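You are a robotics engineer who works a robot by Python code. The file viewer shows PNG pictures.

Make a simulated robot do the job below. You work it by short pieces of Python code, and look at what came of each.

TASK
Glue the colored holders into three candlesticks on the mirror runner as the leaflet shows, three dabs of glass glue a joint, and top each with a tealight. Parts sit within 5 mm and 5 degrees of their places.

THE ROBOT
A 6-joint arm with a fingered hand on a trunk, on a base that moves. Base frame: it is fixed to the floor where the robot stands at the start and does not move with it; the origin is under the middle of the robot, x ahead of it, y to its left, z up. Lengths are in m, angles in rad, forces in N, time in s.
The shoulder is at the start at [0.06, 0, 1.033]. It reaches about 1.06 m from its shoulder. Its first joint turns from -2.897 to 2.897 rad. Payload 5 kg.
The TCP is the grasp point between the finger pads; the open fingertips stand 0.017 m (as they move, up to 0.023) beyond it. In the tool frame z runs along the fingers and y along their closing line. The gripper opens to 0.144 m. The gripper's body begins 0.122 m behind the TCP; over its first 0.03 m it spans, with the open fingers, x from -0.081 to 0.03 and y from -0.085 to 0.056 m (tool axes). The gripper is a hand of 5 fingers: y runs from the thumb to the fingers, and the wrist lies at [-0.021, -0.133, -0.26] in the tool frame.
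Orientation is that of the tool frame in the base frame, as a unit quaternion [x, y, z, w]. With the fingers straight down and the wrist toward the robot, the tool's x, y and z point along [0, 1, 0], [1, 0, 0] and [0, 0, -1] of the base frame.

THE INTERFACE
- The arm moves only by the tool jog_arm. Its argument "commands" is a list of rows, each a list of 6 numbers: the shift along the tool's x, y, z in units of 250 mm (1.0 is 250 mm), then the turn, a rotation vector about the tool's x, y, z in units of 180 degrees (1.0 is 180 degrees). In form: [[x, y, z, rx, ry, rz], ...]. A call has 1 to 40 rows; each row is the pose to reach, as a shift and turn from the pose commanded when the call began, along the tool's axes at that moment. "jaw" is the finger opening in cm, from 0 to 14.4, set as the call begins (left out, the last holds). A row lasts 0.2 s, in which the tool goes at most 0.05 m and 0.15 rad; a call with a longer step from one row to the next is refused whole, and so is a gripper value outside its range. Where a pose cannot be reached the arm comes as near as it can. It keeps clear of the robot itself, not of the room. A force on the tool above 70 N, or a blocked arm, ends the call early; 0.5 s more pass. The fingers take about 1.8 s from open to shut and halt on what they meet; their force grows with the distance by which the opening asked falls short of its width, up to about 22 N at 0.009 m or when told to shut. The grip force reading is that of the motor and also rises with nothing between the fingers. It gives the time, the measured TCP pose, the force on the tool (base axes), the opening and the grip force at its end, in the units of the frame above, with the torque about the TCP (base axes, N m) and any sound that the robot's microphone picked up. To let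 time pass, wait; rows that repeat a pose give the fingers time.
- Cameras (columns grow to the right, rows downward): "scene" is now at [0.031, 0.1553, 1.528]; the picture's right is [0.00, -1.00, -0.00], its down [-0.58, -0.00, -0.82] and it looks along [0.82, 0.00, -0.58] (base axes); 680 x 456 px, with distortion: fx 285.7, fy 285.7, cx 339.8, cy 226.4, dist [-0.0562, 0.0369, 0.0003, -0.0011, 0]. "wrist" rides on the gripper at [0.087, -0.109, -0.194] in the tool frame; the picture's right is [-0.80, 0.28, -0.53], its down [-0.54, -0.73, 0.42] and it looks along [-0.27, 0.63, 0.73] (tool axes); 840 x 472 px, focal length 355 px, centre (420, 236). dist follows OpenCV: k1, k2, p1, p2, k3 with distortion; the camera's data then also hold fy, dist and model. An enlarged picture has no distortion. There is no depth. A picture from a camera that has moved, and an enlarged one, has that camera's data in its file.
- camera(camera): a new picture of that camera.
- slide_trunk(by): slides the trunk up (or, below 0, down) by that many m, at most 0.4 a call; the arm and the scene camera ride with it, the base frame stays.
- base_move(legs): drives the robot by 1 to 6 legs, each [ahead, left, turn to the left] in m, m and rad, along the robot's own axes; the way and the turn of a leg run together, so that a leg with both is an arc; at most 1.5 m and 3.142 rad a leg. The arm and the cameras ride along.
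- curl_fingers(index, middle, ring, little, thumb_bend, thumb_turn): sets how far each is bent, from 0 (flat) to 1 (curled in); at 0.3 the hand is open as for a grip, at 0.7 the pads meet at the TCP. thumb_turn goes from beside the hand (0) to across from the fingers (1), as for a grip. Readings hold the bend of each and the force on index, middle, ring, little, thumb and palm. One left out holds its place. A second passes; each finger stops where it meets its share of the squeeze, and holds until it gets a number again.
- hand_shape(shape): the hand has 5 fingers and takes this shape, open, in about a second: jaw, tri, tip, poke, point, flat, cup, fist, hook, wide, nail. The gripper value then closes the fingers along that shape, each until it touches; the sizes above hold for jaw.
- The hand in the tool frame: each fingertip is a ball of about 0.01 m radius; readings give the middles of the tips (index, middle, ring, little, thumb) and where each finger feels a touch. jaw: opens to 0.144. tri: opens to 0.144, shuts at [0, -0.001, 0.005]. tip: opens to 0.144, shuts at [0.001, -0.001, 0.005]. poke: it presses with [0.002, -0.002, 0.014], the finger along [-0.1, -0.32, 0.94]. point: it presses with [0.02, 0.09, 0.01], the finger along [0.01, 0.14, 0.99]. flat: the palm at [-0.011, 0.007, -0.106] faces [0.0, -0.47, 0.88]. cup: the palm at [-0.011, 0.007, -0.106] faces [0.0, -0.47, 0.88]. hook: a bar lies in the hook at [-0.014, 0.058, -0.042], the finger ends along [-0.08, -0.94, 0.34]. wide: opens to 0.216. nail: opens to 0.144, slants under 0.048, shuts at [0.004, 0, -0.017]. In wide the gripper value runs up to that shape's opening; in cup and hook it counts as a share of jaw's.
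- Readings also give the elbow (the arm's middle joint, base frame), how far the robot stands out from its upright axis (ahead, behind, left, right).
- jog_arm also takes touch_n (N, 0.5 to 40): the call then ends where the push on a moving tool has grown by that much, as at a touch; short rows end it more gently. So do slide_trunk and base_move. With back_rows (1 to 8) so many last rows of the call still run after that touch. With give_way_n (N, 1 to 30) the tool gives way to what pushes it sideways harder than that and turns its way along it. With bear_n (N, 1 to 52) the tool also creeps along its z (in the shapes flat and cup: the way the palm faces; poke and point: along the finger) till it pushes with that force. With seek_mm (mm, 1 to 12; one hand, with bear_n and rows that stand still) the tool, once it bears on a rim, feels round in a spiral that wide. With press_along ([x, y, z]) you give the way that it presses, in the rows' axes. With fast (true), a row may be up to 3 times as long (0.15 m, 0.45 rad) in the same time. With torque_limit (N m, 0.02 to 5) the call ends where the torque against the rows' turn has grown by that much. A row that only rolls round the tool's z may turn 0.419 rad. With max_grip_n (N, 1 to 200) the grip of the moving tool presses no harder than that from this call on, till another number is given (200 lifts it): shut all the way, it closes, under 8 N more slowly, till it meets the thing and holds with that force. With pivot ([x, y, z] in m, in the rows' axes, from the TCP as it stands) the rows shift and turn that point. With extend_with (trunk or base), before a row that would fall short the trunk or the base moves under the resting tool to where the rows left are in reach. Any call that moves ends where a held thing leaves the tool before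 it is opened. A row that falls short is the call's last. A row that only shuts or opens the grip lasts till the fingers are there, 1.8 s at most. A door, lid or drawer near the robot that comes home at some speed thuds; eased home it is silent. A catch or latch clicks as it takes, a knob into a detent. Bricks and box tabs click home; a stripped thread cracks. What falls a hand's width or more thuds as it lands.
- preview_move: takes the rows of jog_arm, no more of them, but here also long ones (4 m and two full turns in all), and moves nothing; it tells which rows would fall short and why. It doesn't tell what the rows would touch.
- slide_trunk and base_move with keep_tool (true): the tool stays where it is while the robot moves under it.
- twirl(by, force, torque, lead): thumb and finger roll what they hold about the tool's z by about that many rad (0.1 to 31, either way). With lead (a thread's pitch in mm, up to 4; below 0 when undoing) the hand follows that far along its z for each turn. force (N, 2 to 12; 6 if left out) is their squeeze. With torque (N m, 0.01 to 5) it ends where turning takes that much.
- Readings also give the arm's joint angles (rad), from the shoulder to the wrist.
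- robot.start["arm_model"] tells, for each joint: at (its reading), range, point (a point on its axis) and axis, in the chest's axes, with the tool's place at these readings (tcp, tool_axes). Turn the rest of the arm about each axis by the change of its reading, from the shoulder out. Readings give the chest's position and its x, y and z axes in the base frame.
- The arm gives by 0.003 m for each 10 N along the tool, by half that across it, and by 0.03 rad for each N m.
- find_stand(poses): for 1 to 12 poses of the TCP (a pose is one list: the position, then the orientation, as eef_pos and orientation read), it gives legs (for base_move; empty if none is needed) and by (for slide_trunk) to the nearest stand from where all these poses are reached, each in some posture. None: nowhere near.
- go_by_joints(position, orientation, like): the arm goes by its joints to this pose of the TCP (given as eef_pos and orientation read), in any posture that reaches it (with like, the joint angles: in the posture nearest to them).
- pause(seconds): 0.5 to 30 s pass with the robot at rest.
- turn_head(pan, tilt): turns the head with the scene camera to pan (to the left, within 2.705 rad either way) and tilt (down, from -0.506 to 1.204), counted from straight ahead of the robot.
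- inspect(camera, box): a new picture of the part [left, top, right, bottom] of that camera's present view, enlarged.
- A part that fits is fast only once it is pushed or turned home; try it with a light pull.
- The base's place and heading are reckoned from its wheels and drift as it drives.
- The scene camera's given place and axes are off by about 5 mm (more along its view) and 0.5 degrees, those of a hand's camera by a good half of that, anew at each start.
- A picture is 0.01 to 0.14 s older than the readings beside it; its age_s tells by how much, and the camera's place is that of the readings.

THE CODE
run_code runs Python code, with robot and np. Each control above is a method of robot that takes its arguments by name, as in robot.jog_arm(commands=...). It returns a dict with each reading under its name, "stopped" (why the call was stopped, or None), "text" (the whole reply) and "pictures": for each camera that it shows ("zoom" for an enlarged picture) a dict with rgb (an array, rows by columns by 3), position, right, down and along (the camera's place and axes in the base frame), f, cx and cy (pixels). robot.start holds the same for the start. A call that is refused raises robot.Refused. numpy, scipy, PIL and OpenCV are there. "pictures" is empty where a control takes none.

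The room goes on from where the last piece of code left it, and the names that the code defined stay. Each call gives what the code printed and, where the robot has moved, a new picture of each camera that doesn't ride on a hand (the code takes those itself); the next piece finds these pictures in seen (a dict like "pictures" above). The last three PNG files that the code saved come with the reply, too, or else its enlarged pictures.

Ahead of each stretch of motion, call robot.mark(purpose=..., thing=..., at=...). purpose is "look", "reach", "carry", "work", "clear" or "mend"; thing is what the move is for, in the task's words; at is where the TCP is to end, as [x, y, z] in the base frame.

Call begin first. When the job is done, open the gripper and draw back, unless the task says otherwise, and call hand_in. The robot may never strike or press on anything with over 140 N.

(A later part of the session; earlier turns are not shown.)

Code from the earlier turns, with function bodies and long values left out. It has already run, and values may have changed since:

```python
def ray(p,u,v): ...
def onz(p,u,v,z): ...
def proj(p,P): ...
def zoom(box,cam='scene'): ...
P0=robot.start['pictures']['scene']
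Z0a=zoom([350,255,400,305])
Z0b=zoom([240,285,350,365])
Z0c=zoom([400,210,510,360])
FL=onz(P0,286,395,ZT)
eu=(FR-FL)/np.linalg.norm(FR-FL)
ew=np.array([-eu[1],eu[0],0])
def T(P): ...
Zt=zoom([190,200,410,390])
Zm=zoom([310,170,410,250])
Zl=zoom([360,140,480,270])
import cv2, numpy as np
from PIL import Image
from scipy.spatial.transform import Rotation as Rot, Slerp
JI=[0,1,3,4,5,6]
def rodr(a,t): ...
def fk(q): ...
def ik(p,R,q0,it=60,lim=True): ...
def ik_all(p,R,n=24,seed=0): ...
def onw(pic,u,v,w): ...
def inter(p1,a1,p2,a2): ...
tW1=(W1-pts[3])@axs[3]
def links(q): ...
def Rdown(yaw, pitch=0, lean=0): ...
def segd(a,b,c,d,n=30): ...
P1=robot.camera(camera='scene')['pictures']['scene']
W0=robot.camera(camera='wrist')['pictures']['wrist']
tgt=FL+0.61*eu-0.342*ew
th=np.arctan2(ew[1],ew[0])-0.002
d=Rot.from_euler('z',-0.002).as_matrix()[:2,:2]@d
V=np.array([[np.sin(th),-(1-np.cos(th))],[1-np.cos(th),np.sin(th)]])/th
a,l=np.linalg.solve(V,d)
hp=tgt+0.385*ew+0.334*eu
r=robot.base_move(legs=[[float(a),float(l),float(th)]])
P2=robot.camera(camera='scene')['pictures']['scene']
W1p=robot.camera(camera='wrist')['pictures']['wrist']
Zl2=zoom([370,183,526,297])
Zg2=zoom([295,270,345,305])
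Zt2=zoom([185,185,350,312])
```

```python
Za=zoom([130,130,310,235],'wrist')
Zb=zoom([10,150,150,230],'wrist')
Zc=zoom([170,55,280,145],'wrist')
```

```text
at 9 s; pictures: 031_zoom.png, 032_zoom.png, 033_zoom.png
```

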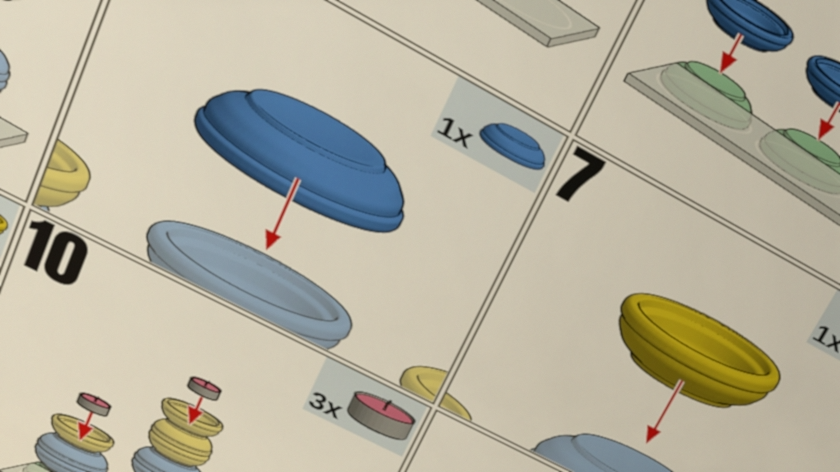

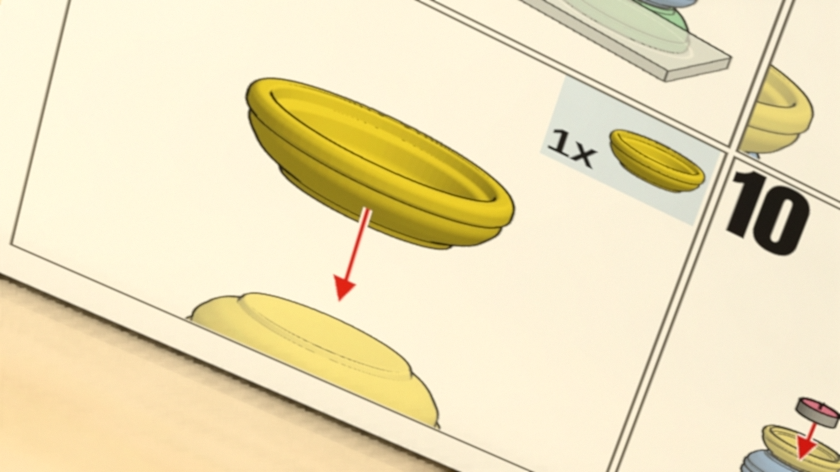

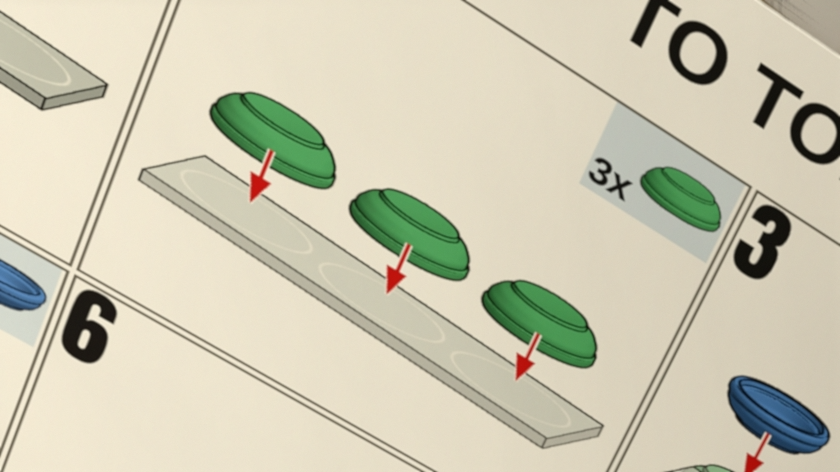

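```python
def tri(*obs):
    A=np.zeros((3,3));b=np.zeros(3);rs=[]
    for p,u,v in obs:
        o,d=ray(p,u,v);M=np.eye(3)-np.outer(d,d);A+=M;b+=M@o;rs.append((o,M))
    X=np.linalg.solve(A,b)
    return X,[round(float(np.linalg.norm(M@(X-o))),4) for o,M in rs]
for n,ob in dict(lfl=((Zl2,52,429),(W1p,2,192)),lfr=((Zl2,568,387),(W1p,340,340)),ltr=((Zl2,633,23),(W1p,463,172)),tfr=((P2,525,320),(W1p,304,436))).items():
    X,e=tri(*ob);print(n,X,T(X),e)
A=tri((Zl2,52,429),(W1p,2,192))[0];B=tri((Zl2,568,387),(W1p,340,340))[0];C=tri((Zl2,633,23),(W1p,463,172))[0]
ex=(B-A)/np.linalg.norm(B-A);ey=C-B;ey-=ex*(ex@ey);Hh=np.linalg.norm(ey);ey/=Hh;print(np.linalg.norm(B-A),Hh,ey)
def rect(p,O,ex,ey,x0,x1,y0,y1,res):
    xs=np.arange(x0,x1,res);ys=np.arange(y1,y0,-res);X,Y=np.meshgrid(xs,ys)
    P=O+X[...,None]*ex+Y[...,None]*ey
    uv=proj(p,P.reshape(-1,3)).reshape(X.shape+(2,)).astype(np.float32)
    return cv2.remap(p['rgb'],uv[...,0],uv[...,1],cv2.INTER_CUBIC)
i1=rect(Za,A,ex,ey,0.115,0.215,0.10,0.2,0.00016);i2=rect(Zb,A,ex,ey,0.01,0.11,0.0,0.1,0.00016)
Image.fromarray(np.hstack([i1[:620,:620],i2[:620,:620]])).save('a.png')
```

```text
lfl [ 0.786  -0.0765  0.8259] [0.5605 0.0873 0.8259] [0.0028, 0.0028]
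lfr [ 1.0814 -0.3642  0.8485] [0.9716 0.1186 0.8485] [0.0024, 0.0024]
ltr [ 1.1875 -0.2524  1.095 ] [0.9579 0.2722 1.095 ] [0.0044, 0.0044]
tfr [ 0.9984 -0.4575  0.8418] [ 0.9867 -0.0053  0.8418] [0.0011, 0.0011]
0.4129151538310343 0.2904183784266313 [0.337  0.4126 0.8463]
at 9 s; pictures: a.png
```

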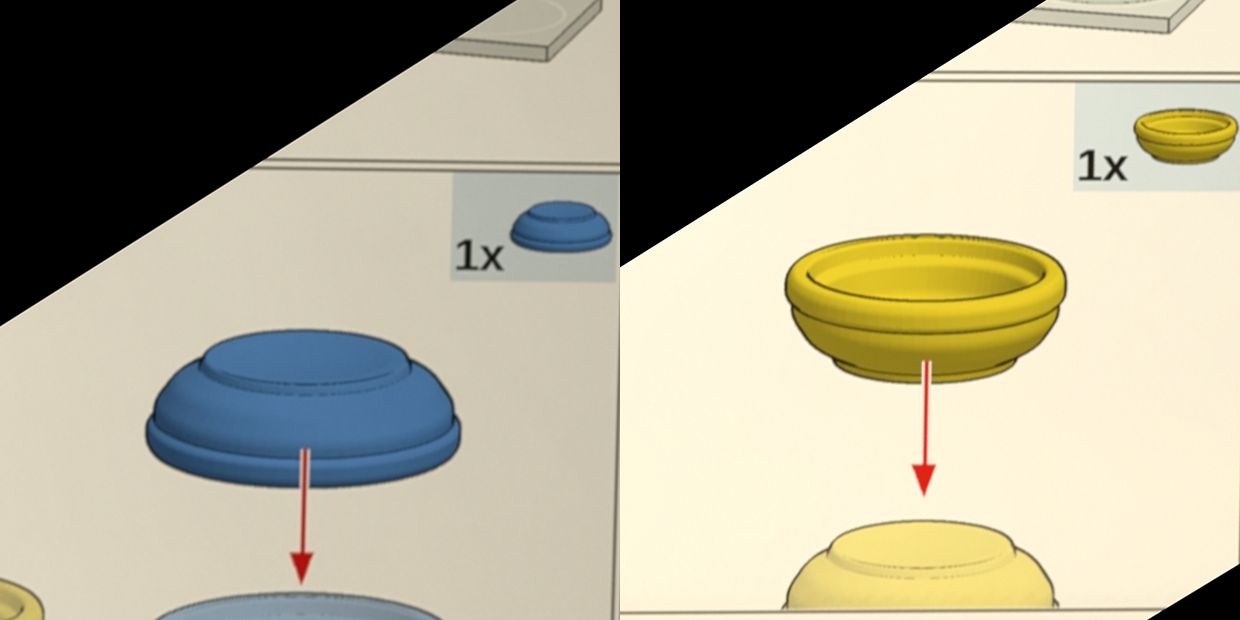

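```python
Wz1=zoom([250,320,390,450],'wrist')
Wz2=zoom([0,100,140,215],'wrist')
Sz1=zoom([480,265,560,335])
```

```text
at 9 s; pictures: 034_zoom.png, 035_zoom.png, 036_zoom.png
```

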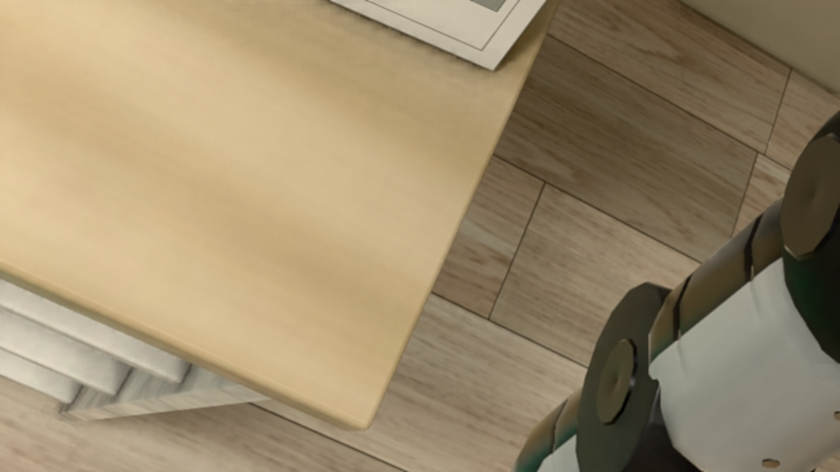

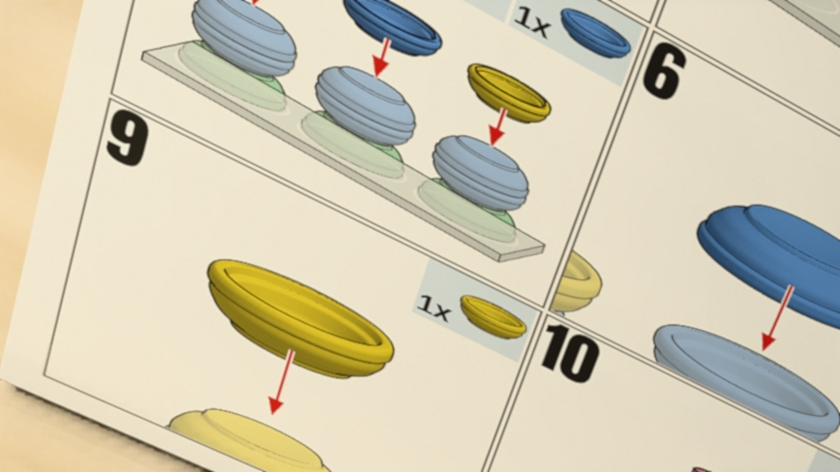

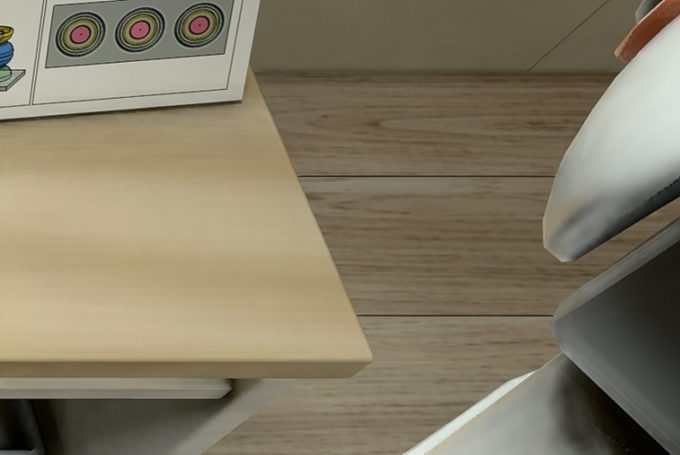

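```python
for n,ob in dict(lfr=((Sz1,242,101),(Wz1,495,69)),lfr_in=((Sz1,228,89),(Wz1,482,50)),tfr=((Sz1,373,360),(Wz1,369,428)),lfl_in=((Zl2,64,420),(Wz2,44,376)),
   lfr0=((Zl,472,267),(W0,476,76)),tfr0=((Z0c,437,57),(W0,498,123)),lfl0=((Zl,289,431),(W0,297,40)),
   tfr02=((Z0c,437,57),(Sz1,373,360)),lfl02=((Zl,289,431),(Zl2,52,429)),ltl02=((Zl,190,158),(Zl2,51,60)),glue02=((Z0a,366,89),(Zg2,301,95)),t102=((Z0b,317,366),(Zt2,154,388)),tfl02=((P0,286,395),(P2,188,320))).items():
    X,e=tri(*ob);print(n,X,T(X),e)
```

```text
lfr [ 1.0844 -0.3641  0.8435] [0.9735 0.121  0.8435] [0.0011, 0.0011]
lfr_in [ 1.0783 -0.3557  0.8526] [0.9632 0.122  0.8526] [0.0016, 0.0016]
tfr [ 1.0021 -0.4605  0.834 ] [ 0.9914 -0.0044  0.834 ] [0.0001, 0.0001]
lfl_in [ 0.794  -0.0814  0.8348] [0.5695 0.09   0.8348] [0.0034, 0.0034]
lfr0 [ 1.0854 -0.3689  0.8314] [0.9778 0.1186 0.8314] [0.0044, 0.0044]
tfr0 [ 0.98   -0.4553  0.836 ] [ 0.9729 -0.0177  0.836 ] [0.0057, 0.0057]
lfl0 [ 0.7826 -0.0799  0.8286] [0.5608 0.0825 0.8286] [0.0032, 0.0032]
tfr02 [ 0.999  -0.4637  0.8322] [ 0.9918 -0.009   0.8322] [0.005, 0.005]
lfl02 [ 0.7815 -0.0779  0.8358] [0.5586 0.083  0.8358] [0.002, 0.002]
ltl02 [0.8824 0.0325 1.0957] [0.5424 0.2316 1.0957] [0.002, 0.002]
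glue02 [0.654  0.0444 0.9476] [0.3824 0.0682 0.9476] [0.0014, 0.0014]
t102 [0.4409 0.2822 0.8463] [0.0632 0.0656 0.8463] [0.0005, 0.0005]
tfl02 [0.3389 0.2816 0.8248] [-0.0038 -0.0113  0.8248] [0.0002, 0.0002]
at 9 s; pictures: none, as the robot has not moved
```

```python
ZT=0.833
FLo=onz(P0,286,395,ZT);FRo=onz(Z0c,437,57,ZT)
euo=(FRo-FLo)/np.linalg.norm(FRo-FLo);ewo=np.array([-euo[1],euo[0],0])
def To(P): return np.array([(P-FLo)@euo,(P-FLo)@ewo,P[2]])
Sz2=zoom([175,280,255,335])
FL=onz(P2,188,320,ZT);FR=onz(Sz1,373,360,ZT)
eu=(FR-FL)/np.linalg.norm(FR-FL); ew=np.array([-eu[1],eu[0],0]); FL[2]=0
RT=np.stack([eu,ew,[0,0,1]],1)
def T(P): return (np.asarray(P)-FL)@RT
def B(p): return FL+RT@np.asarray(p,float)
print('FR',T(FR),To(FRo),'base',T([0.4952,-0.3911,0]),np.arctan2(ew[1],ew[0]))
old=dict(g1=(168,162),b1=(237,130),y1=(298,101),b2=(354,74),b3=(199,203),b4=(270,165),y2=(334,131),b5=(390,101),y3=(235,248),b6=(309,204),y4=(374,167),g2=(432,131),b7=(276,299),g3=(353,249),y5=(420,206),b8=(479,168))
for n,(u,v) in old.items(): print(n,To(onz(Zt,u,v,ZT+.028)))
for n,(u,v) in dict(m1=(212,232),m2=(328,299),r1=(320,236),r2=(413,186),r1l=(258,236),r1r=(382,236)).items(): print('mirror',n,To(onz(Zm,u,v,ZT+.007)))
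for n,(u,v) in dict(back=(146,355),fl=(289,431),fr=(472,267)).items(): print('leaflet',n,To(onz(Zl,u,v,ZT)))
def topview(p,z,u0,u1,w0,w1,res):
    return rect(p,B([0,0,z]),eu,ew,u0,u1,w0,w1,res)
im=topview(Zt2,ZT+.027,0,0.46,0.03,0.53,0.0005)
Image.fromarray(im).save('a.png')
```

```text
FR [0.9913 0.     0.833 ] [0.9933 0.     0.833 ] base [ 0.5999 -0.3307  0.    ] 0.7331627691308312
g1 [0.0669 0.4623 0.861 ]
b1 [0.1734 0.4602 0.861 ]
y1 [0.2794 0.4596 0.861 ]
b2 [0.3885 0.46   0.861 ]
b3 [0.0654 0.3602 0.861 ]
b4 [0.1725 0.3614 0.861 ]
y2 [0.2815 0.3621 0.861 ]
b5 [0.389  0.3633 0.861 ]
y3 [0.0658 0.2611 0.861 ]
b6 [0.1739 0.2625 0.861 ]
y4 [0.2803 0.2613 0.861 ]
g2 [0.3918 0.2651 0.861 ]
b7 [0.0664 0.1638 0.861 ]
g3 [0.1743 0.1637 0.861 ]
y5 [0.2818 0.163  0.861 ]
b8 [0.3898 0.1624 0.861 ]
mirror m1 [0.6051 0.5155 0.84  ]
mirror m2 [0.6088 0.3872 0.84  ]
mirror r1 [0.6656 0.4545 0.84  ]
mirror r2 [0.7777 0.4592 0.84  ]
mirror r1l [0.6286 0.487  0.84  ]
mirror r1r [0.7025 0.422  0.84  ]
leaflet back [0.545  0.2827 0.833 ]
leaflet fl [0.5658 0.0971 0.833 ]
leaflet fr [0.9886 0.1343 0.833 ]
at 9 s; pictures: a.png
```

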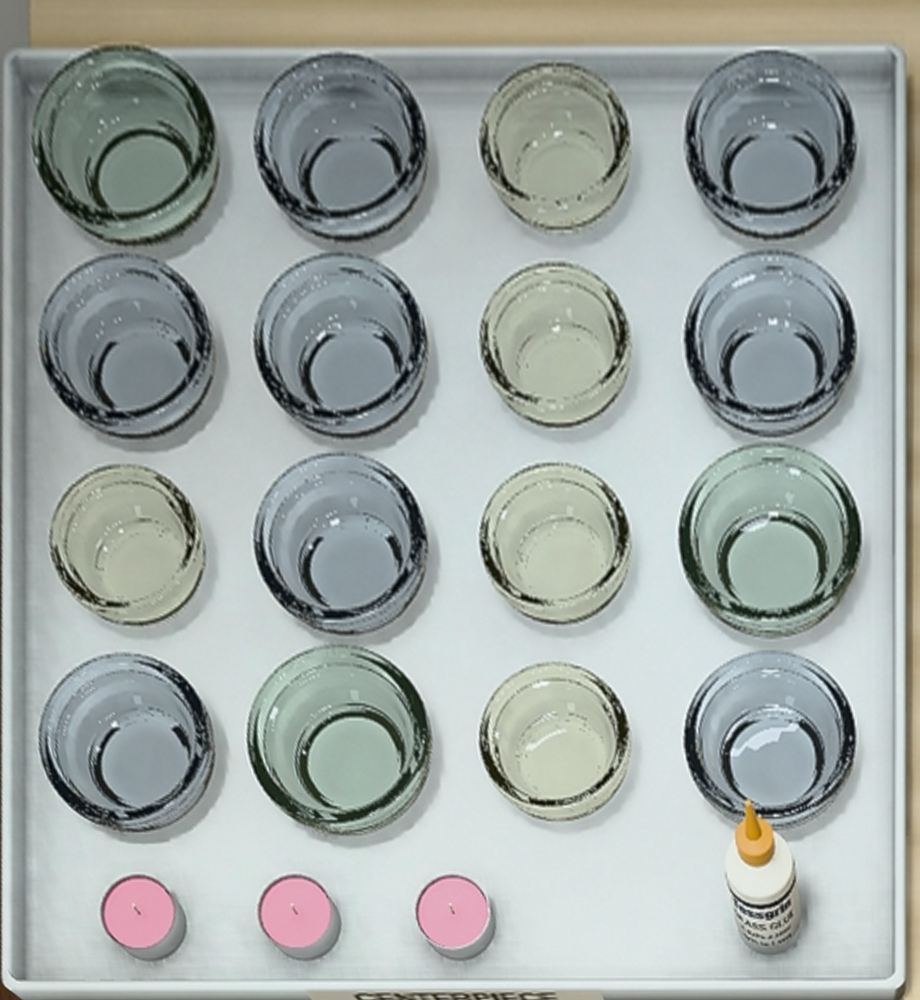

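```python
g2=B([0.385,0.262,0.85])
robot.mark(purpose='reach',thing='green holder',at=[float(x) for x in g2])
r=robot.hand_shape(shape='tip')
print(r['text'])
Wp=robot.camera(camera='wrist')['pictures']['wrist']
Image.fromarray(Wp['rgb']).save('w.png')
Sh=zoom([520,150,680,260]);Image.fromarray(Sh['rgb']).save('s.png')
```

```text
time: 10.1
eef_pos: [1.0068, -0.3815, 1.1438]
orientation: [0.404, 0.915, 0.0, 0.0]
wrist_force: [-0.2, -0.4, -0.3]
torque: [-0.03, -0.01, 0.02]
opening: 0.136
gripper_force: 0.1
shape: tip
bend: [0.31, 0.92, 0.92, 0.93, 0.31, 0.97]
finger forces: [0.1, 0.0, 0.1, 0.0, 0.1, 0.1]
fingertips: [[0.0004, 0.0809, 0.0043], [-0.0124, -0.0047, -0.066], [-0.0357, -0.0098, -0.072], [-0.0521, -0.0128, -0.0822], [0.0001, -0.0826, 0.0029]]
joint angles: [1.077, -0.082, 0.0, 2.053, 0.4, 1.122, -1.735]
elbow: [0.5506, -0.3569, 1.5278]
trunk travel left (down, up): [-0.581, 0.009]
robot x, y, heading: [0.4951, -0.3911, 0.74]
stands out: [0.478, 0.319, 0.319, 0.423]
chest position: [0.496, -0.3928, 1.1723]
chest axes: [[0.7404, 0.6722, -0.0001], [-0.6722, 0.7404, 0.0004], [0.0004, -0.0002, 1.0]]
head pan, tilt: [-0.002, 0.881]
at 10 s; pictures: scene, w.png, s.png
```

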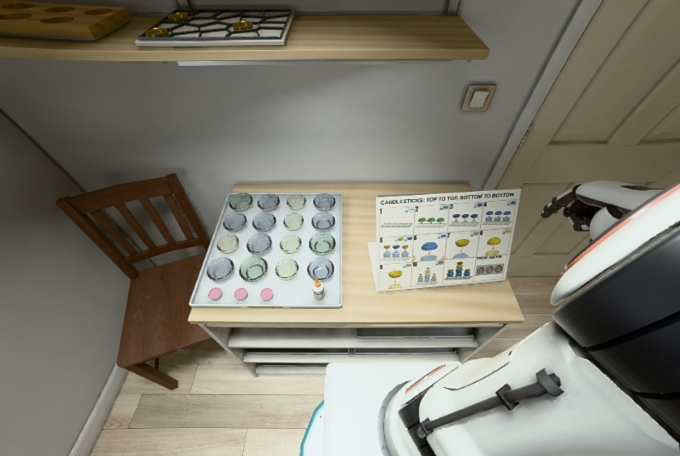

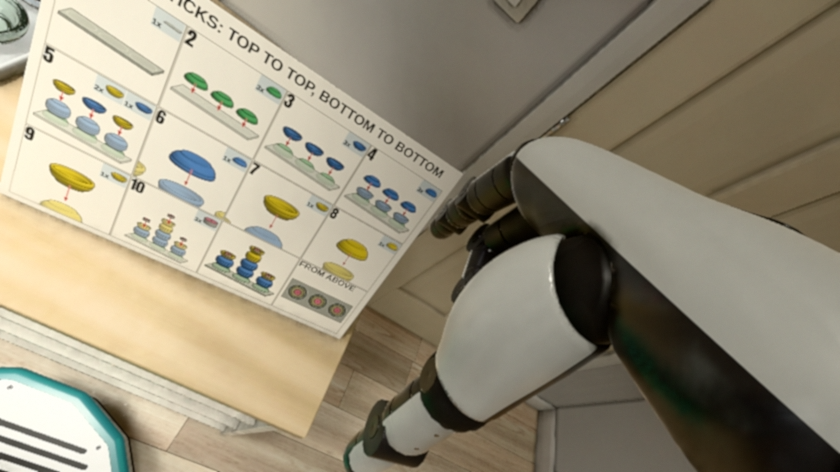

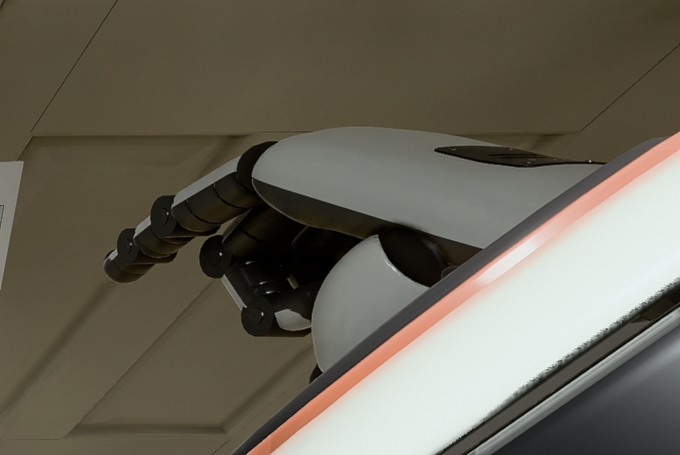

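```python
def pose(r):
    return np.array(r['eef_pos']),Rot.from_quat(r['orientation']).as_matrix()
p,R=pose(r)
def intool(pic,u,v,x,p,R):
    o,d=ray(pic,u,v);o=R.T@(o-p);d=R.T@d;return o+d*(x-o[0])/d[0]
print('cam in tool',R.T@(Sh['position']-p))
for n,(u,v,x) in dict(itip=(120,265,0),iDIP=(127,245,.011),iPIP=(163,215,.015),iMCP=(262,172,.022),mPIP=(213,257,-.005),mDIP=(257,317,-.003)).items():
    print(n,intool(Sh,u,v,x,p,R))
print(proj(Sh,p+R@np.array([0.0004,0.0809,0.0043])),proj(Wp,[p+R@np.array(t) for t in r['fingertips']]))
Wh=zoom([410,170,560,310],'wrist')
```

```text
cam in tool [ 0.4904 -0.3655 -0.5016]
itip [ 0.      0.0814 -0.0046]
iDIP [ 0.011   0.0764 -0.0269]
iPIP [ 0.015   0.0672 -0.0601]
iMCP [ 0.022   0.0337 -0.1231]
mPIP [-0.005   0.0444 -0.0518]
mDIP [-0.003   0.0013 -0.0545]
[[110.9623 275.8672]] [[440.474  224.6277]
 [497.2597 294.3628]
 [537.0048 321.346 ]
 [575.2312 337.0595]
 [364.9996 447.6184]]
at 12 s; pictures: 042_zoom.png
```

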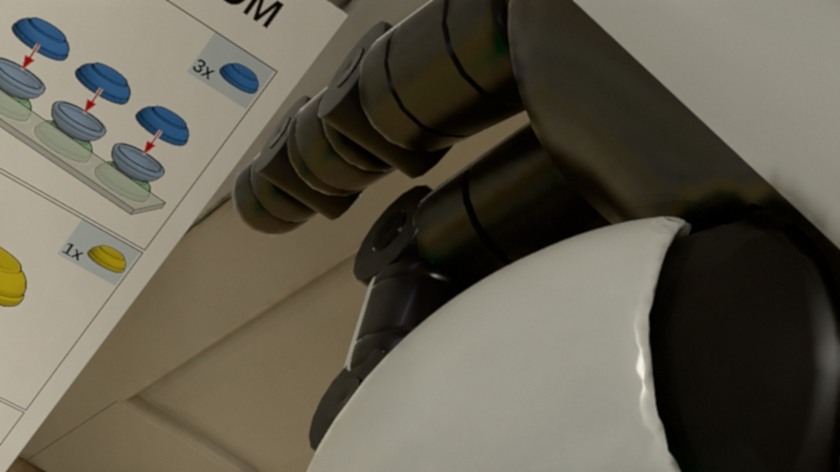

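```python
src=r'''
D=np.radians
def Rd(yaw,pitch=0,lean=0):
    R=np.array([[-1,0,0],[0,1,0],[0,0,-1.]])
    return Rot.from_euler('z',D(yaw)).as_matrix()@R@Rot.from_euler('y',D(pitch)).as_matrix()@Rot.from_euler('x',D(lean)).as_matrix()
ST={}
def upd(r):
    if 'eef_pos' in r: ST['r']=r
    return r
def cur():
    r=ST['r'];q=np.array(r['orientation']);return T(r['eef_pos']),RT.T@Rot.from_quat(q).as_matrix()
def tips(): return np.array(ST['r']['fingertips'])
def pinch(): t=tips();return (t[0]+t[4])/2
def mkpath(wps,c=(0,0,0),start=None,sm=0.4,wv=3.2):
    # wps: (point, R, speed); point is where tool point c is to be
    c=np.array(c,float);p0,R0=start or cur();P=[p0+R0@c];Rs=[Rot.from_matrix(R0)];ts=[0]
    for w in wps:
        p=np.array(w[0],float);R=Rot.from_matrix(w[1]) if w[1] is not None else Rs[-1];v=w[2]
        om=min(0.68,w[3] if len(w)>3 else max(v*wv,0.15))
        dt=max(np.linalg.norm(p-P[-1])/v,(R*Rs[-1].inv()).magnitude()/om,0.004)
        P.append(p);Rs.append(R);ts.append(ts[-1]+dt)
    h=0.02;n=max(1,int(round(sm/h)));tt=np.arange(-2*n*h,ts[-1]+2*n*h+0.4,h);tc=np.clip(tt,0,ts[-1])
    PP=np.stack([np.interp(tc,ts,np.array(P)[:,i]) for i in range(3)],1)
    Q=Slerp(ts,Rot.concatenate(Rs))(tc).as_quat()
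    for i in range(1,len(Q)):
        if Q[i]@Q[i-1]<0:Q[i]*=-1
    X=np.c_[PP,Q];k=np.ones(n)/n
    X=np.stack([np.convolve(np.r_[np.full(n-1,X[0,i]),X[:,i]],k,'valid') for i in range(7)],1)
    N=max(1,int(np.ceil((ts[-1]+n*h)/0.2-0.25)));out=[]
    for t in np.arange(1,N+1)*(ts[-1]+n*h)/N:
        x=np.array([np.interp(t,tt,X[:,i]) for i in range(7)]);R=Rot.from_quat(x[3:]).as_matrix();out.append((x[:3]-R@c,R))
    return out
def torows(path,start=None):
    p0,R0=start or cur()
    return [[float(x) for x in np.r_[R0.T@(p-p0)/0.25,Rot.from_matrix(R0.T@R).as_rotvec()/np.pi]] for p,R in path]
def chest():
    r=ST['r'];return T(r['chest position']),RT.T@np.array(r['chest axes']).T
def handsph(shape,op):
    y=op/2+0.01
    S=[('itip',0,y,.007,.01),('iDIP',.002,y+.002,-.018,.012),('iPIP',.005,y*.75+.01,-.052,.013),('ipp',.008,y*.4+.02,-.085,.014),('iMCP',.012,.034,-.115,.022),
       ('ttip',0,-y,.006,.01),('tIP',0,-y-.001,-.022,.013),('tMCP',0,-y*.6-.025,-.058,.018),('thenar',.003,-.055,-.105,.03),
       ('side1',-.062,.025,-.125,.021),('side2',-.055,-.02,-.145,.027),('side3',-.045,-.055,-.165,.032),('back1',-.022,.034,-.12,.023),('body1',.005,-.01,-.145,.03),('body2',-.005,-.055,-.17,.035),
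       ('flange',-.021,-.085,-.196,.042),('fl2',-.021,-.109,-.228,.045),('cam',.087,-.109,-.2,.03)]
    if shape=='tip':
        S+=[('mPIP',-.016,.044,-.044,.013),('mDIP',-.015,.002,-.046,.012),('rPIP',-.039,.042,-.05,.013),('rDIP',-.037,0,-.052,.012),('lPIP',-.061,.035,-.068,.013),('lDIP',-.057,-.002,-.064,.012)]
    else:
        S+=[('mtip',-.016,y,.007,.01),('mPIP',-.016,y*.75+.01,-.052,.013)]
        if shape=='tri': S+=[('rPIP',-.039,.042,-.05,.013),('rDIP',-.037,0,-.052,.012),('lPIP',-.061,.035,-.068,.013),('lDIP',-.057,-.002,-.064,.012)]
        else: S+=[('rtip',-.039,y,.001,.01),('ltip',-.061,y,-.022,.01),('lPIP',-.063,y*.75+.005,-.07,.013)]
    return [s[0] for s in S],np.array([s[1:4] for s in S],float),np.array([s[4] for s in S])
def sd_box(P,lo,hi):
    lo=np.array(lo);hi=np.array(hi);d=np.maximum(lo-P,P-hi);return np.linalg.norm(np.maximum(d,0),axis=1)+np.minimum(d.max(1),0)
def sd_cyl(P,c,r,z0,z1):
    d=np.c_[np.linalg.norm(P[:,:2]-np.array(c[:2]),axis=1)-r,np.maximum(z0-P[:,2],P[:,2]-z1)];return np.linalg.norm(np.maximum(d,0),axis=1)+np.minimum(d.max(1),0)
def sd_leaf(P):
    e=LEAF['e'];n=np.array([-e[1],e[0]]);q=P[:,:2]-LEAF['o'];a=q@e;b=q@n;z=P[:,2]-ZT
    V=np.array([[0,0],[LEAF['tb'],LEAF['h']],[LEAF['d'],0]]);X=np.c_[b,z];ds=[];ins=np.ones(len(P),bool)
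    for i in range(3):
        A,Bb=V[i],V[(i+1)%3];t=np.clip((X-A)@(Bb-A)/((Bb-A)@(Bb-A)),0,1);ds.append(np.linalg.norm(X-A-t[:,None]*(Bb-A),axis=1))
        ins&=((Bb-A)[0]*(X-A)[:,1]-(Bb-A)[1]*(X-A)[:,0])<0
    d2=np.min(ds,0)*np.where(ins,-1,1);d=np.c_[d2,np.maximum(-a,a-LEAF['L'])]
    return np.linalg.norm(np.maximum(d,0),axis=1)+np.minimum(d.max(1),0)
def envd(P,skip=()):
    E={'table':sd_box(P,(0,0,0),(0.992,0.59,ZT)),'wall':0.598-P[:,1],'shelf':sd_box(P,(-.6,.335,1.385),(.79,.62,1.46)),'leaflet':sd_leaf(P),
       'mirror':sd_box(P,MIR[0],MIR[1])}
    u0,u1,w0,w1,h=TRAY
    E['trayrim']=np.min([sd_box(P,(u0,w0,0),(u1,w0+.006,h)),sd_box(P,(u0,w1-.006,0),(u1,w1,h)),sd_box(P,(u0,w0,0),(u0+.006,w1,h)),sd_box(P,(u1-.006,w0,0),(u1,w1,h))],0)
    for k,o in OBJ.items(): E[k]=sd_cyl(P,o[:2],o[2],o[3],o[4])
    C,Rc=chest();Pc=(P-C)@Rc
    E['plate']=sd_box(Pc,(-.12,-.19,-.24),(.19,.19,-.17))
    return {k:v for k,v in E.items() if k not in skip}
def check(path,shape='tip',op=0.1,skip=(),q=None,show=0.02,extra=None,quiet=False,dz=0):
    C,Rc=chest();C=C+[0,0,dz];q=np.array(ST['r']['joint angles'] if q is None else q,float);nm,S,rr=handsph(shape,op)
    if extra is not None:
        nm=nm+['held']*len(extra);S=np.r_[S,np.array(extra)[:,:3]];rr=np.r_[rr,np.array(extra)[:,3]]
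    best={};mdq=0;me=0;Qs=[]
    for i,(p,R) in enumerate(path):
        q2,e=ik(Rc.T@(p-C),Rc.T@R,q);mdq=max(mdq,np.abs(q2-q).max());me=max(me,e);q=q2;Qs.append(q)
        _,_,pts,axs=fk(q);Wc=pts[3]+tW1*axs[3];arm=[Wc-axs[3]*s for s in (0,.04,.08,.12,.16,.22,.3)]+[Wc+axs[4]*s for s in J6S]
        P=np.r_[S@R.T+p,np.array(arm)@Rc.T+C];r2=np.r_[rr,ARMR];n2=nm+['wrist']+['forearm']*6+['j6']*len(J6S)
        for k,d in envd(P,skip).items():
            d=d-r2;j=d.argmin()
            if k not in best or d[j]<best[k][0]:best[k]=(round(float(d[j]),4),n2[j],i)
    Qs=np.array(Qs);res={k:v for k,v in best.items() if v[0]<show}
    if not quiet: print('rows',len(path),'ikerr %.4f maxdq %.2f'%(me,mdq),'q_end',np.round(q[JI],2),'|q6|min %.2f'%np.abs(Qs[:,5]).min(),res)
    return dict(q=q,err=me,dq=mdq,best=best,Q=Qs)
def run(path,**kw):
    r=None
    for i in range(0,len(path),40):
        r=upd(robot.jog_arm(commands=torows(path[i:i+40]),**kw))
        if r['stopped']: print('STOPPED',r['stopped']);break
    return r
def mark(purpose,thing,at): robot.mark(purpose=purpose,thing=thing,at=[round(float(x),4) for x in B(at)])
def brief(r=None):
    r=r or ST['r'];p,R=cur();t=tips();c=(t[0]+t[4])/2
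    print('t',r['time'],'tcp',p,'pinch',p+R@c,'F',RT.T@np.array(r['wrist_force']),'M',RT.T@np.array(r['torque']),'open',r['opening'],'ff',r['finger forces'],'tips',t[0],t[4],'q',np.array(r['joint angles'])[JI])
    for l in r['text'].split('\n'):
        if l.split(':')[0] not in KNOWN: print('  >',l)
KNOWN=['time','eef_pos','orientation','wrist_force','torque','opening','gripper_force','shape','bend','finger forces','fingertips','joint angles','elbow','trunk travel left (down, up)','robot x, y, heading','stands out','chest position','chest axes','head pan, tilt']
def wpic(): return robot.camera(camera='wrist')['pictures']['wrist']
def save(p,n='a.png'): Image.fromarray(p['rgb'] if isinstance(p,dict) else p).save(n)
'''
exec(src);open('/workdir/lib2.py','w').write(src)
upd(r)
ZF=ZT+0.002
RAD=dict(g=.0455,b=.043,y=.0375)
grid=[['g1','b1','y1','b2'],['b3','b4','y2','b5'],['y3','b6','y4','g2'],['b7','g3','y5','b8']]
OBJ={}
for i,w in enumerate((.462,.362,.262,.162)):
    for j,u in enumerate((.063,.1703,.2777,.385)):
        n=grid[i][j];OBJ[n]=[u,w,RAD[n[0]],ZF,ZF+.028]
for n,u in (('t1',.069),('t2',.148),('t3',.227)): OBJ[n]=[u,.076,.019,ZF,ZF+.024]
OBJ['glue']=[.386,.08,.0175,ZF,ZF+.113]
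TRAY=[0.001,0.453,0.035,0.51,ZT+.018];MIR=[(.605,.387,ZT),(.95,.53,ZT+.007)]
A=T(onz(Zl2,52,429,ZT+.002));Bq=T(onz(Sz1,242,101,ZT+.002));e=(Bq-A)[:2];L=np.linalg.norm(e);e/=L
LEAF=dict(o=A[:2],e=e,L=L,tb=.152,h=.262,d=.19);print(LEAF)
J6S=[-.05,.05];ARMR=[.05]*7+[.04,.04]
print(cur(),Rd(0))
for yaw in (-47,47):
  for pit in (-35,-48):
    R=Rd(yaw,pit);G=np.array([.385,.262,ZF+.016]);c=(0,0,.007)
    pa=mkpath([([.62,.1,1.16],Rd(yaw/2,pit/2),.22),(G-R[:,2]*.06+[0,0,.06],R,.22),(G+[0,0,.04],R,.1),(G,R,.05)],c)
    check(pa,op=.103,skip=('g2',))
```

```text
{'o': array([0.5589, 0.0943]), 'e': array([0.9962, 0.0868]), 'L': np.float64(0.4221190539733909), 'tb': 0.152, 'h': 0.262, 'd': 0.19}
(array([0.9352, 0.0559, 1.1438]), array([[-1.    , -0.0061,  0.    ],
       [-0.0061,  1.    ,  0.    ],
       [ 0.    ,  0.    , -1.    ]])) [[-1.  0.  0.]
 [ 0.  1.  0.]
 [ 0.  0. -1.]]
rows 26 ikerr 0.0000 maxdq 0.46 q_end [-0.64  1.08  1.16 -1.26  1.78  0.99] |q6|min 0.74 {'table': (0.008, 'itip', 25), 'leaflet': (-0.0062, 'itip', 11), 'trayrim': (0.007, 'itip', 25), 'b5': (0.0041, 'iDIP', 25), 'y4': (0.0113, 'tIP', 25)}
rows 26 ikerr 0.0000 maxdq 0.51 q_end [-0.65  1.32  0.78 -1.5   2.19  0.55] |q6|min 0.74 {'table': (0.008, 'itip', 25), 'leaflet': (-0.0052, 'itip', 11), 'trayrim': (0.007, 'itip', 25), 'b5': (-0.0011, 'iDIP', 25), 'y4': (0.0051, 'tIP', 25)}
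rows 25 ikerr 0.0000 maxdq 0.45 q_end [-0.55  0.56  2.22 -2.71  0.62  1.86] |q6|min 0.30 {'table': (0.008, 'itip', 24), 'trayrim': (0.0074, 'ttip', 24), 'y4': (0.0108, 'iDIP', 24), 'b8': (0.0051, 'tIP', 24), 'glue': (0.0179, 'cam', 24)}
rows 25 ikerr 0.0000 maxdq 0.40 q_end [-0.67  0.65  2.22 -2.62  0.93  1.6 ] |q6|min 0.48 {'table': (0.008, 'itip', 24), 'trayrim': (0.0075, 'ttip', 24), 'y4': (0.0061, 'iDIP', 24), 'b8': (-0.0014, 'tIP', 24), 'glue': (0.0169, 'flange', 24)}
at 12 s; pictures: none, as the robot has not moved
```

```python
c=(0,0,.007);G=np.array([.385,.262,ZF+.018])
WV=[]
def snap():
    p=wpic();p['pose']=cur();p['tips']=tips();WV.append(p);return p
snap()
pa=mkpath([([.66,.07,1.15],Rd(-12,-4),.22),([.52,.13,1.11],Rd(-25,-10),.22)],c)
check(pa,op=.136)
pb=mkpath([([.40,.24,1.0],Rd(-40,-25),.2)],c,start=pa[-1])
check(pa+pb,op=.136)
mark('reach','green holder',G)
r=run(pa,jaw=10.6);brief();a=snap();S1=robot.camera(camera='scene')['pictures']['scene']
pb=mkpath([([.40,.24,1.0],Rd(-40,-25),.2)],c)
r=run(pb);brief();b=snap()
save(a,'a.png');save(b,'b.png');save(S1,'c.png')
```

```text
rows 12 ikerr 0.0000 maxdq 0.44 q_end [-0.5  -0.26  2.29 -1.07  1.13  0.97] |q6|min 0.80 {}
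rows 19 ikerr 0.0000 maxdq 0.44 q_end [-0.65  0.58  1.57 -1.22  1.59  1.05] |q6|min 0.80 {'leaflet': (0.0123, 'itip', 13)}
t 15.9 tcp [0.8062 0.0639 1.1496] pinch [0.8065 0.0624 1.1439] F [ 0.1117  0.5723 -0.9   ] M [-0.0349 -0.0089  0.01  ] open 0.1101 ff [0.1, 0.0, 0.0, 0.1, 0.0, 0.0] tips [-0.0003  0.0623  0.0062] [-0.0002 -0.0651  0.0053] q [ 0.796 -0.435  2.344  0.309  0.899 -1.253]
  > out of reach, approached as far as the arm can: row 5 (row 5: the arm would meet the robot's body; short by 0.046 m and 0.035 rad)
  > joints allow a turn about the tool's z of: [0.0, -1.571]
t 16.2 tcp [0.8062 0.0639 1.1499] pinch [0.8065 0.0624 1.1442] F [-0.156   0.2751  0.2   ] M [-0.    0.    0.02] open 0.1101 ff [0.0, 0.0, 0.0, 0.0, 0.1, 0.1] tips [-0.0003  0.0623  0.0062] [-0.0002 -0.0651  0.0053] q [ 0.798 -0.433  2.342  0.312  0.902 -1.257]
  > out of reach, approached as far as the arm can: row 1 (row 1: the arm would meet the robot's body; short by 0.011 m and 0.017 rad)
  > joints allow a turn about the tool's z of: [0.0, -1.571]
at 16 s; pictures: scene, a.png, b.png, c.png
```

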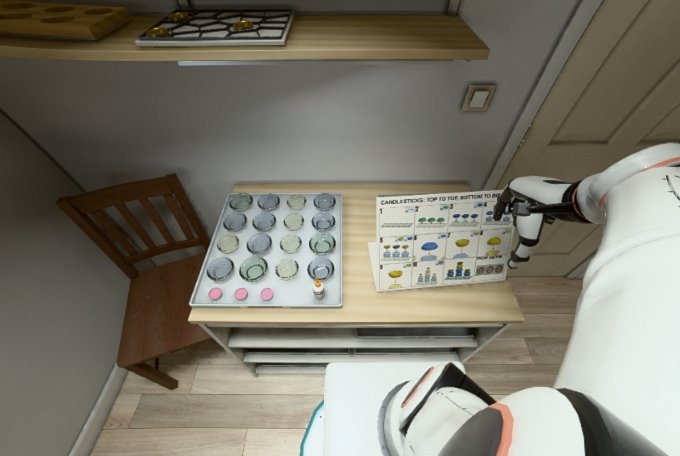

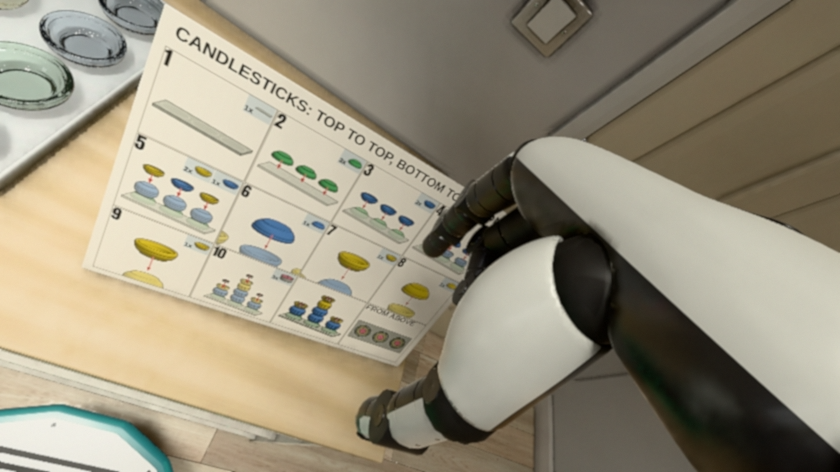

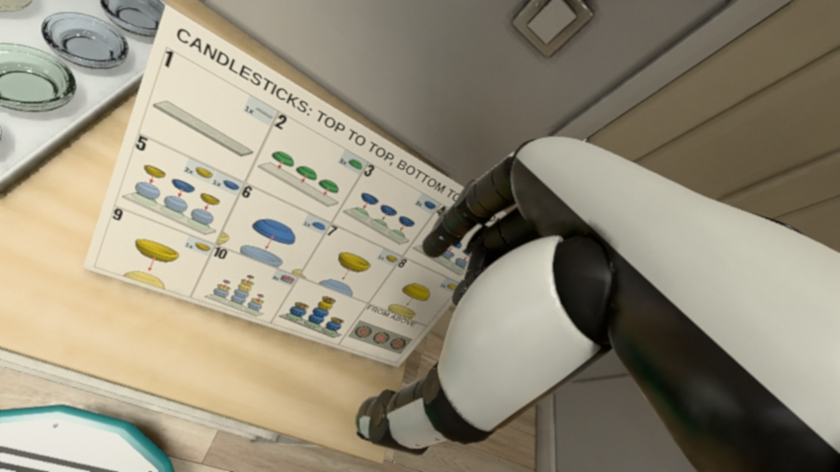

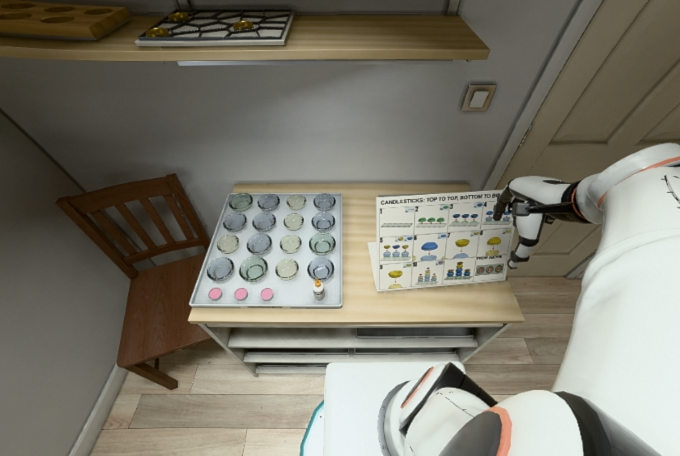

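```python
print(robot.preview_move(commands=torows(mkpath([([.78,.2,1.16],Rd(-10,-3),.2),([.50,.22,1.16],Rd(-25,-10),.22)],c)))['text'])
print(robot.preview_move(commands=torows(mkpath([([.66,.07,1.15],Rd(-12,-4),.22)],c)))['text'])
pa=mkpath([([.76,.2,1.16],Rd(-10,-3),.2),([.47,.22,1.14],Rd(-25,-10),.22)],c)
_=check(pa,op=.11,show=.06)
```

```text
every row is in reach
fingertips at the last pose, as now bent (base frame): [[0.897, 0.07, 1.161], [0.832, 0.05, 1.234], [0.833, 0.029, 1.25], [0.835, 0.016, 1.261], [0.775, 0.033, 1.162]]
would fall short: row 1, 2, 3, 4, 5, 6 (row 1: the arm would meet the robot's body; short by 0.01 m and 0.0 rad; another posture of the arm reaches the last pose; with extend_with the robot looks for a place from which the rows are in reach)
fingertips at the last pose, as now bent (base frame): [[0.887, -0.136, 1.15], [0.832, -0.177, 1.223], [0.838, -0.199, 1.237], [0.844, -0.212, 1.246], [0.776, -0.2, 1.151]]
rows 12 ikerr 0.0000 maxdq 0.33 q_end [-0.5   0.01  1.95 -1.06  1.2   0.89] |q6|min 0.68 {'leaflet': (0.0471, 'itip', 8)}
at 16 s; pictures: scene
```

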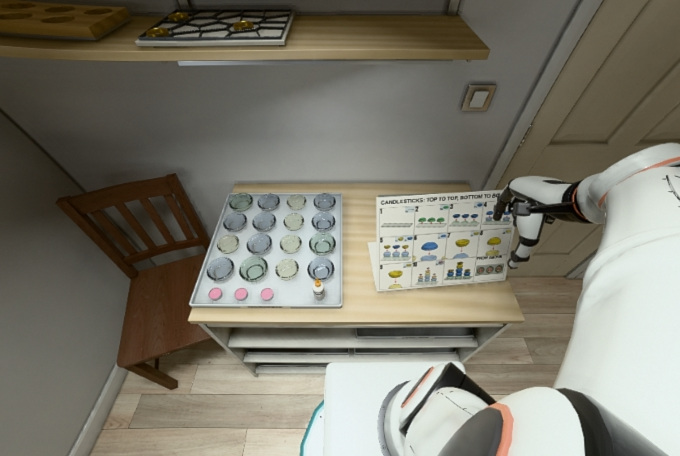

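```python
src=r'''
class Halt(Exception): pass
def prev(path):
    st=cur()
    idx=np.unique(np.linspace(0,len(path)-1,min(40,len(path))).round().astype(int))
    t=robot.preview_move(commands=torows([path[i] for i in idx],st))['text']
    return t.split('\n')[0]
def run(path,pv=True,ok_stop=False,**kw):
    r=None
    if pv:
        t=prev(path)
        if 'every row is in reach' not in t: raise Halt('preview: '+t)
    for i in range(0,len(path),40):
        r=upd(robot.jog_arm(commands=torows(path[i:i+40]),**kw))
        if 'out of reach' in r['text']: brief();raise Halt('short')
        if r['stopped']:
            if ok_stop: print('stop:',r['stopped']);break
            brief();raise Halt(r['stopped'])
    return r
def safe(path,lim=0.002,**kw):
    o=check(path,**kw);m=min(v[0] for v in o['best'].values())
    if m<lim or o['err']>2e-3 or o['dq']>0.8: raise Halt('unsafe %s'%m)
    return o
'''
exec(src);open('/workdir/lib3.py','w').write(src)
safe(pa,op=.11)
r=run(pa);brief();a=snap();S1=robot.camera(camera='scene')['pictures']['scene']
pb=mkpath([([.40,.245,1.0],Rd(-40,-25),.2)],c);safe(pb,op=.11)
r=run(pb);brief();b=snap()
save(a,'a.png');save(b,'b.png');save(S1,'c.png')
```

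```text
rows 12 ikerr 0.0000 maxdq 0.33 q_end [-0.5   0.01  1.95 -1.06  1.2   0.89] |q6|min 0.68 {}
t 19.8 tcp [0.4697 0.2216 1.1474] pinch [0.4702 0.2198 1.1418] F [-0.186  -0.5054 -0.4   ] M [ 0.0126  0.029  -0.04  ] open 0.1101 ff [0.0, 0.0, 0.0, 0.0, 0.1, 0.0] tips [-0.0003  0.0623  0.0062] [-0.0002 -0.0651  0.0053] q [-0.501 -0.002  1.962 -1.058  1.194  0.901]
  > joints allow a turn about the tool's z of: [1.745, -2.793]
rows 6 ikerr 0.0000 maxdq 0.15 q_end [-0.64  0.59  1.56 -1.22  1.59  1.04] |q6|min 1.21 {}
t 21.5 tcp [0.3967 0.2448 1.0053] pinch [0.3979 0.2419 1.0002] F [-1.0629  0.0152  0.3   ] M [-0.0305 -0.0936  0.02  ] open 0.1101 ff [0.0, 0.0, 0.0, 0.0, 0.0, 0.0] tips [-0.0003  0.0623  0.0062] [-0.0002 -0.0651  0.0053] q [-0.648  0.593  1.56  -1.222  1.602  1.038]
  > joints allow a turn about the tool's z of: [1.047, -3.142]
at 21 s; pictures: scene, a.png, b.png, c.png
```

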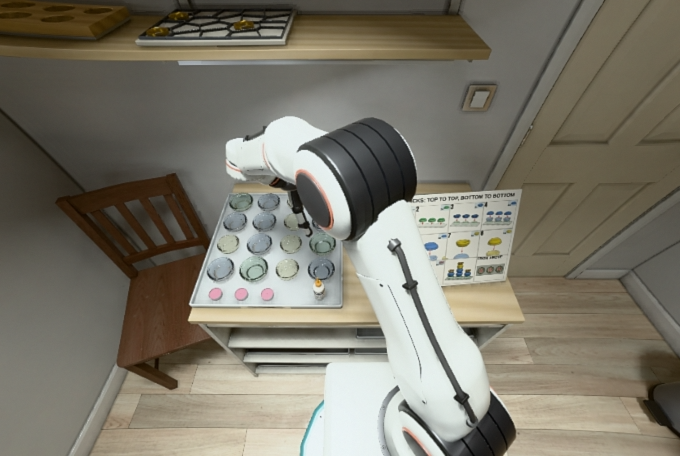

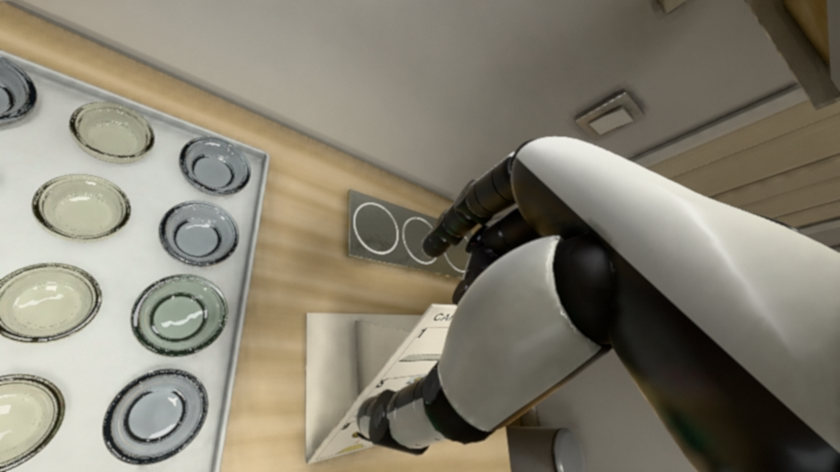

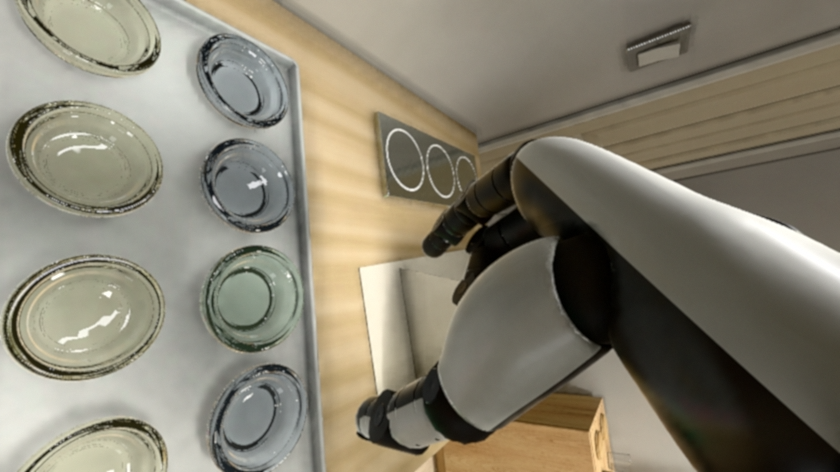

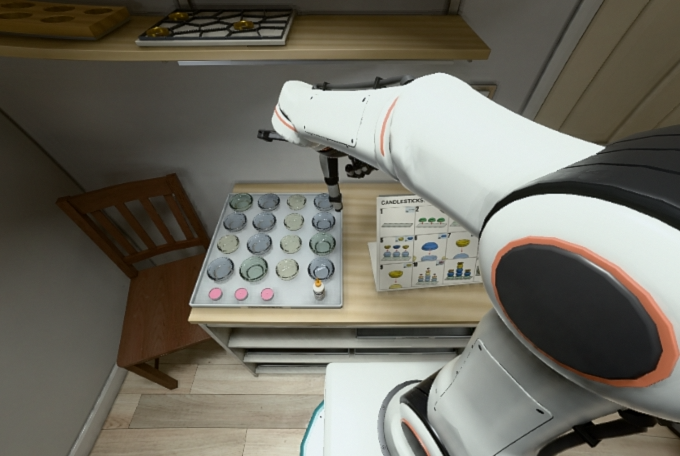

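```python
rr_=robot.camera(camera='wrist');print([k for k in rr_.keys()]);print(rr_['text'])
b2=rr_['pictures']['wrist'];print(b['position'],b2['position'],b['along'],b2['along'])
ZB={}
ZB['mir']=zoom([365,100,495,215],'wrist');ZB['g2']=zoom([190,235,330,365],'wrist')
def draw(pic,curves,col=(255,0,0),im=None,dots=False):
    im=pic['rgb'].copy() if im is None else im
    for P in curves:
        uv=proj(pic,np.array([B(x) for x in np.atleast_2d(P)]))
        if dots or len(uv)==1:
            for x in uv: cv2.circle(im,tuple((x*16).round().astype(int).tolist()),24,col,-1,cv2.LINE_AA,4)
        else: cv2.polylines(im,[(uv*16).round().astype(np.int32)],False,col,1,cv2.LINE_AA,4)
    return im
def circ(c,r,n=(0,0,1),N=72):
    n=np.array(n,float);n/=np.linalg.norm(n);a=np.cross(n,[1,0,0] if abs(n[0])<.9 else [0,1,0]);a/=np.linalg.norm(a);b_=np.cross(n,a)
    t=np.linspace(0,2*np.pi,N+1)[:,None];return np.array(c)+r*(np.cos(t)*a+np.sin(t)*b_)
C,Rc=chest();q=np.array([-0.501,-0.002,0,1.962,-1.058,1.194,0.901]);_,_,pts,axs=fk(q);Wc=pts[3]+tW1*axs[3]
cam=T(S1['position']);cs=[]
for s in (0,.05,.1,.15,.2,.25,.3):
    X=Rc@(Wc-axs[3]*s)+C;cs.append(circ(X,.05,X-cam))
save(cv2.resize(draw(S1,cs)[40:260,240:570],None,fx=2.5,fy=2.5,interpolation=cv2.INTER_CUBIC),'a.png')
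save(ZB['mir'],'b.png');save(ZB['g2'],'c.png')
```

```text
['stopped', 'text', 'taken', 'pictures']
taken
[0.6732 0.3037 1.141 ] [0.6732 0.3037 1.141 ] [ 0.6431 -0.537  -0.5459] [ 0.6431 -0.537  -0.5459]
at 21 s; pictures: a.png, b.png, c.png
```

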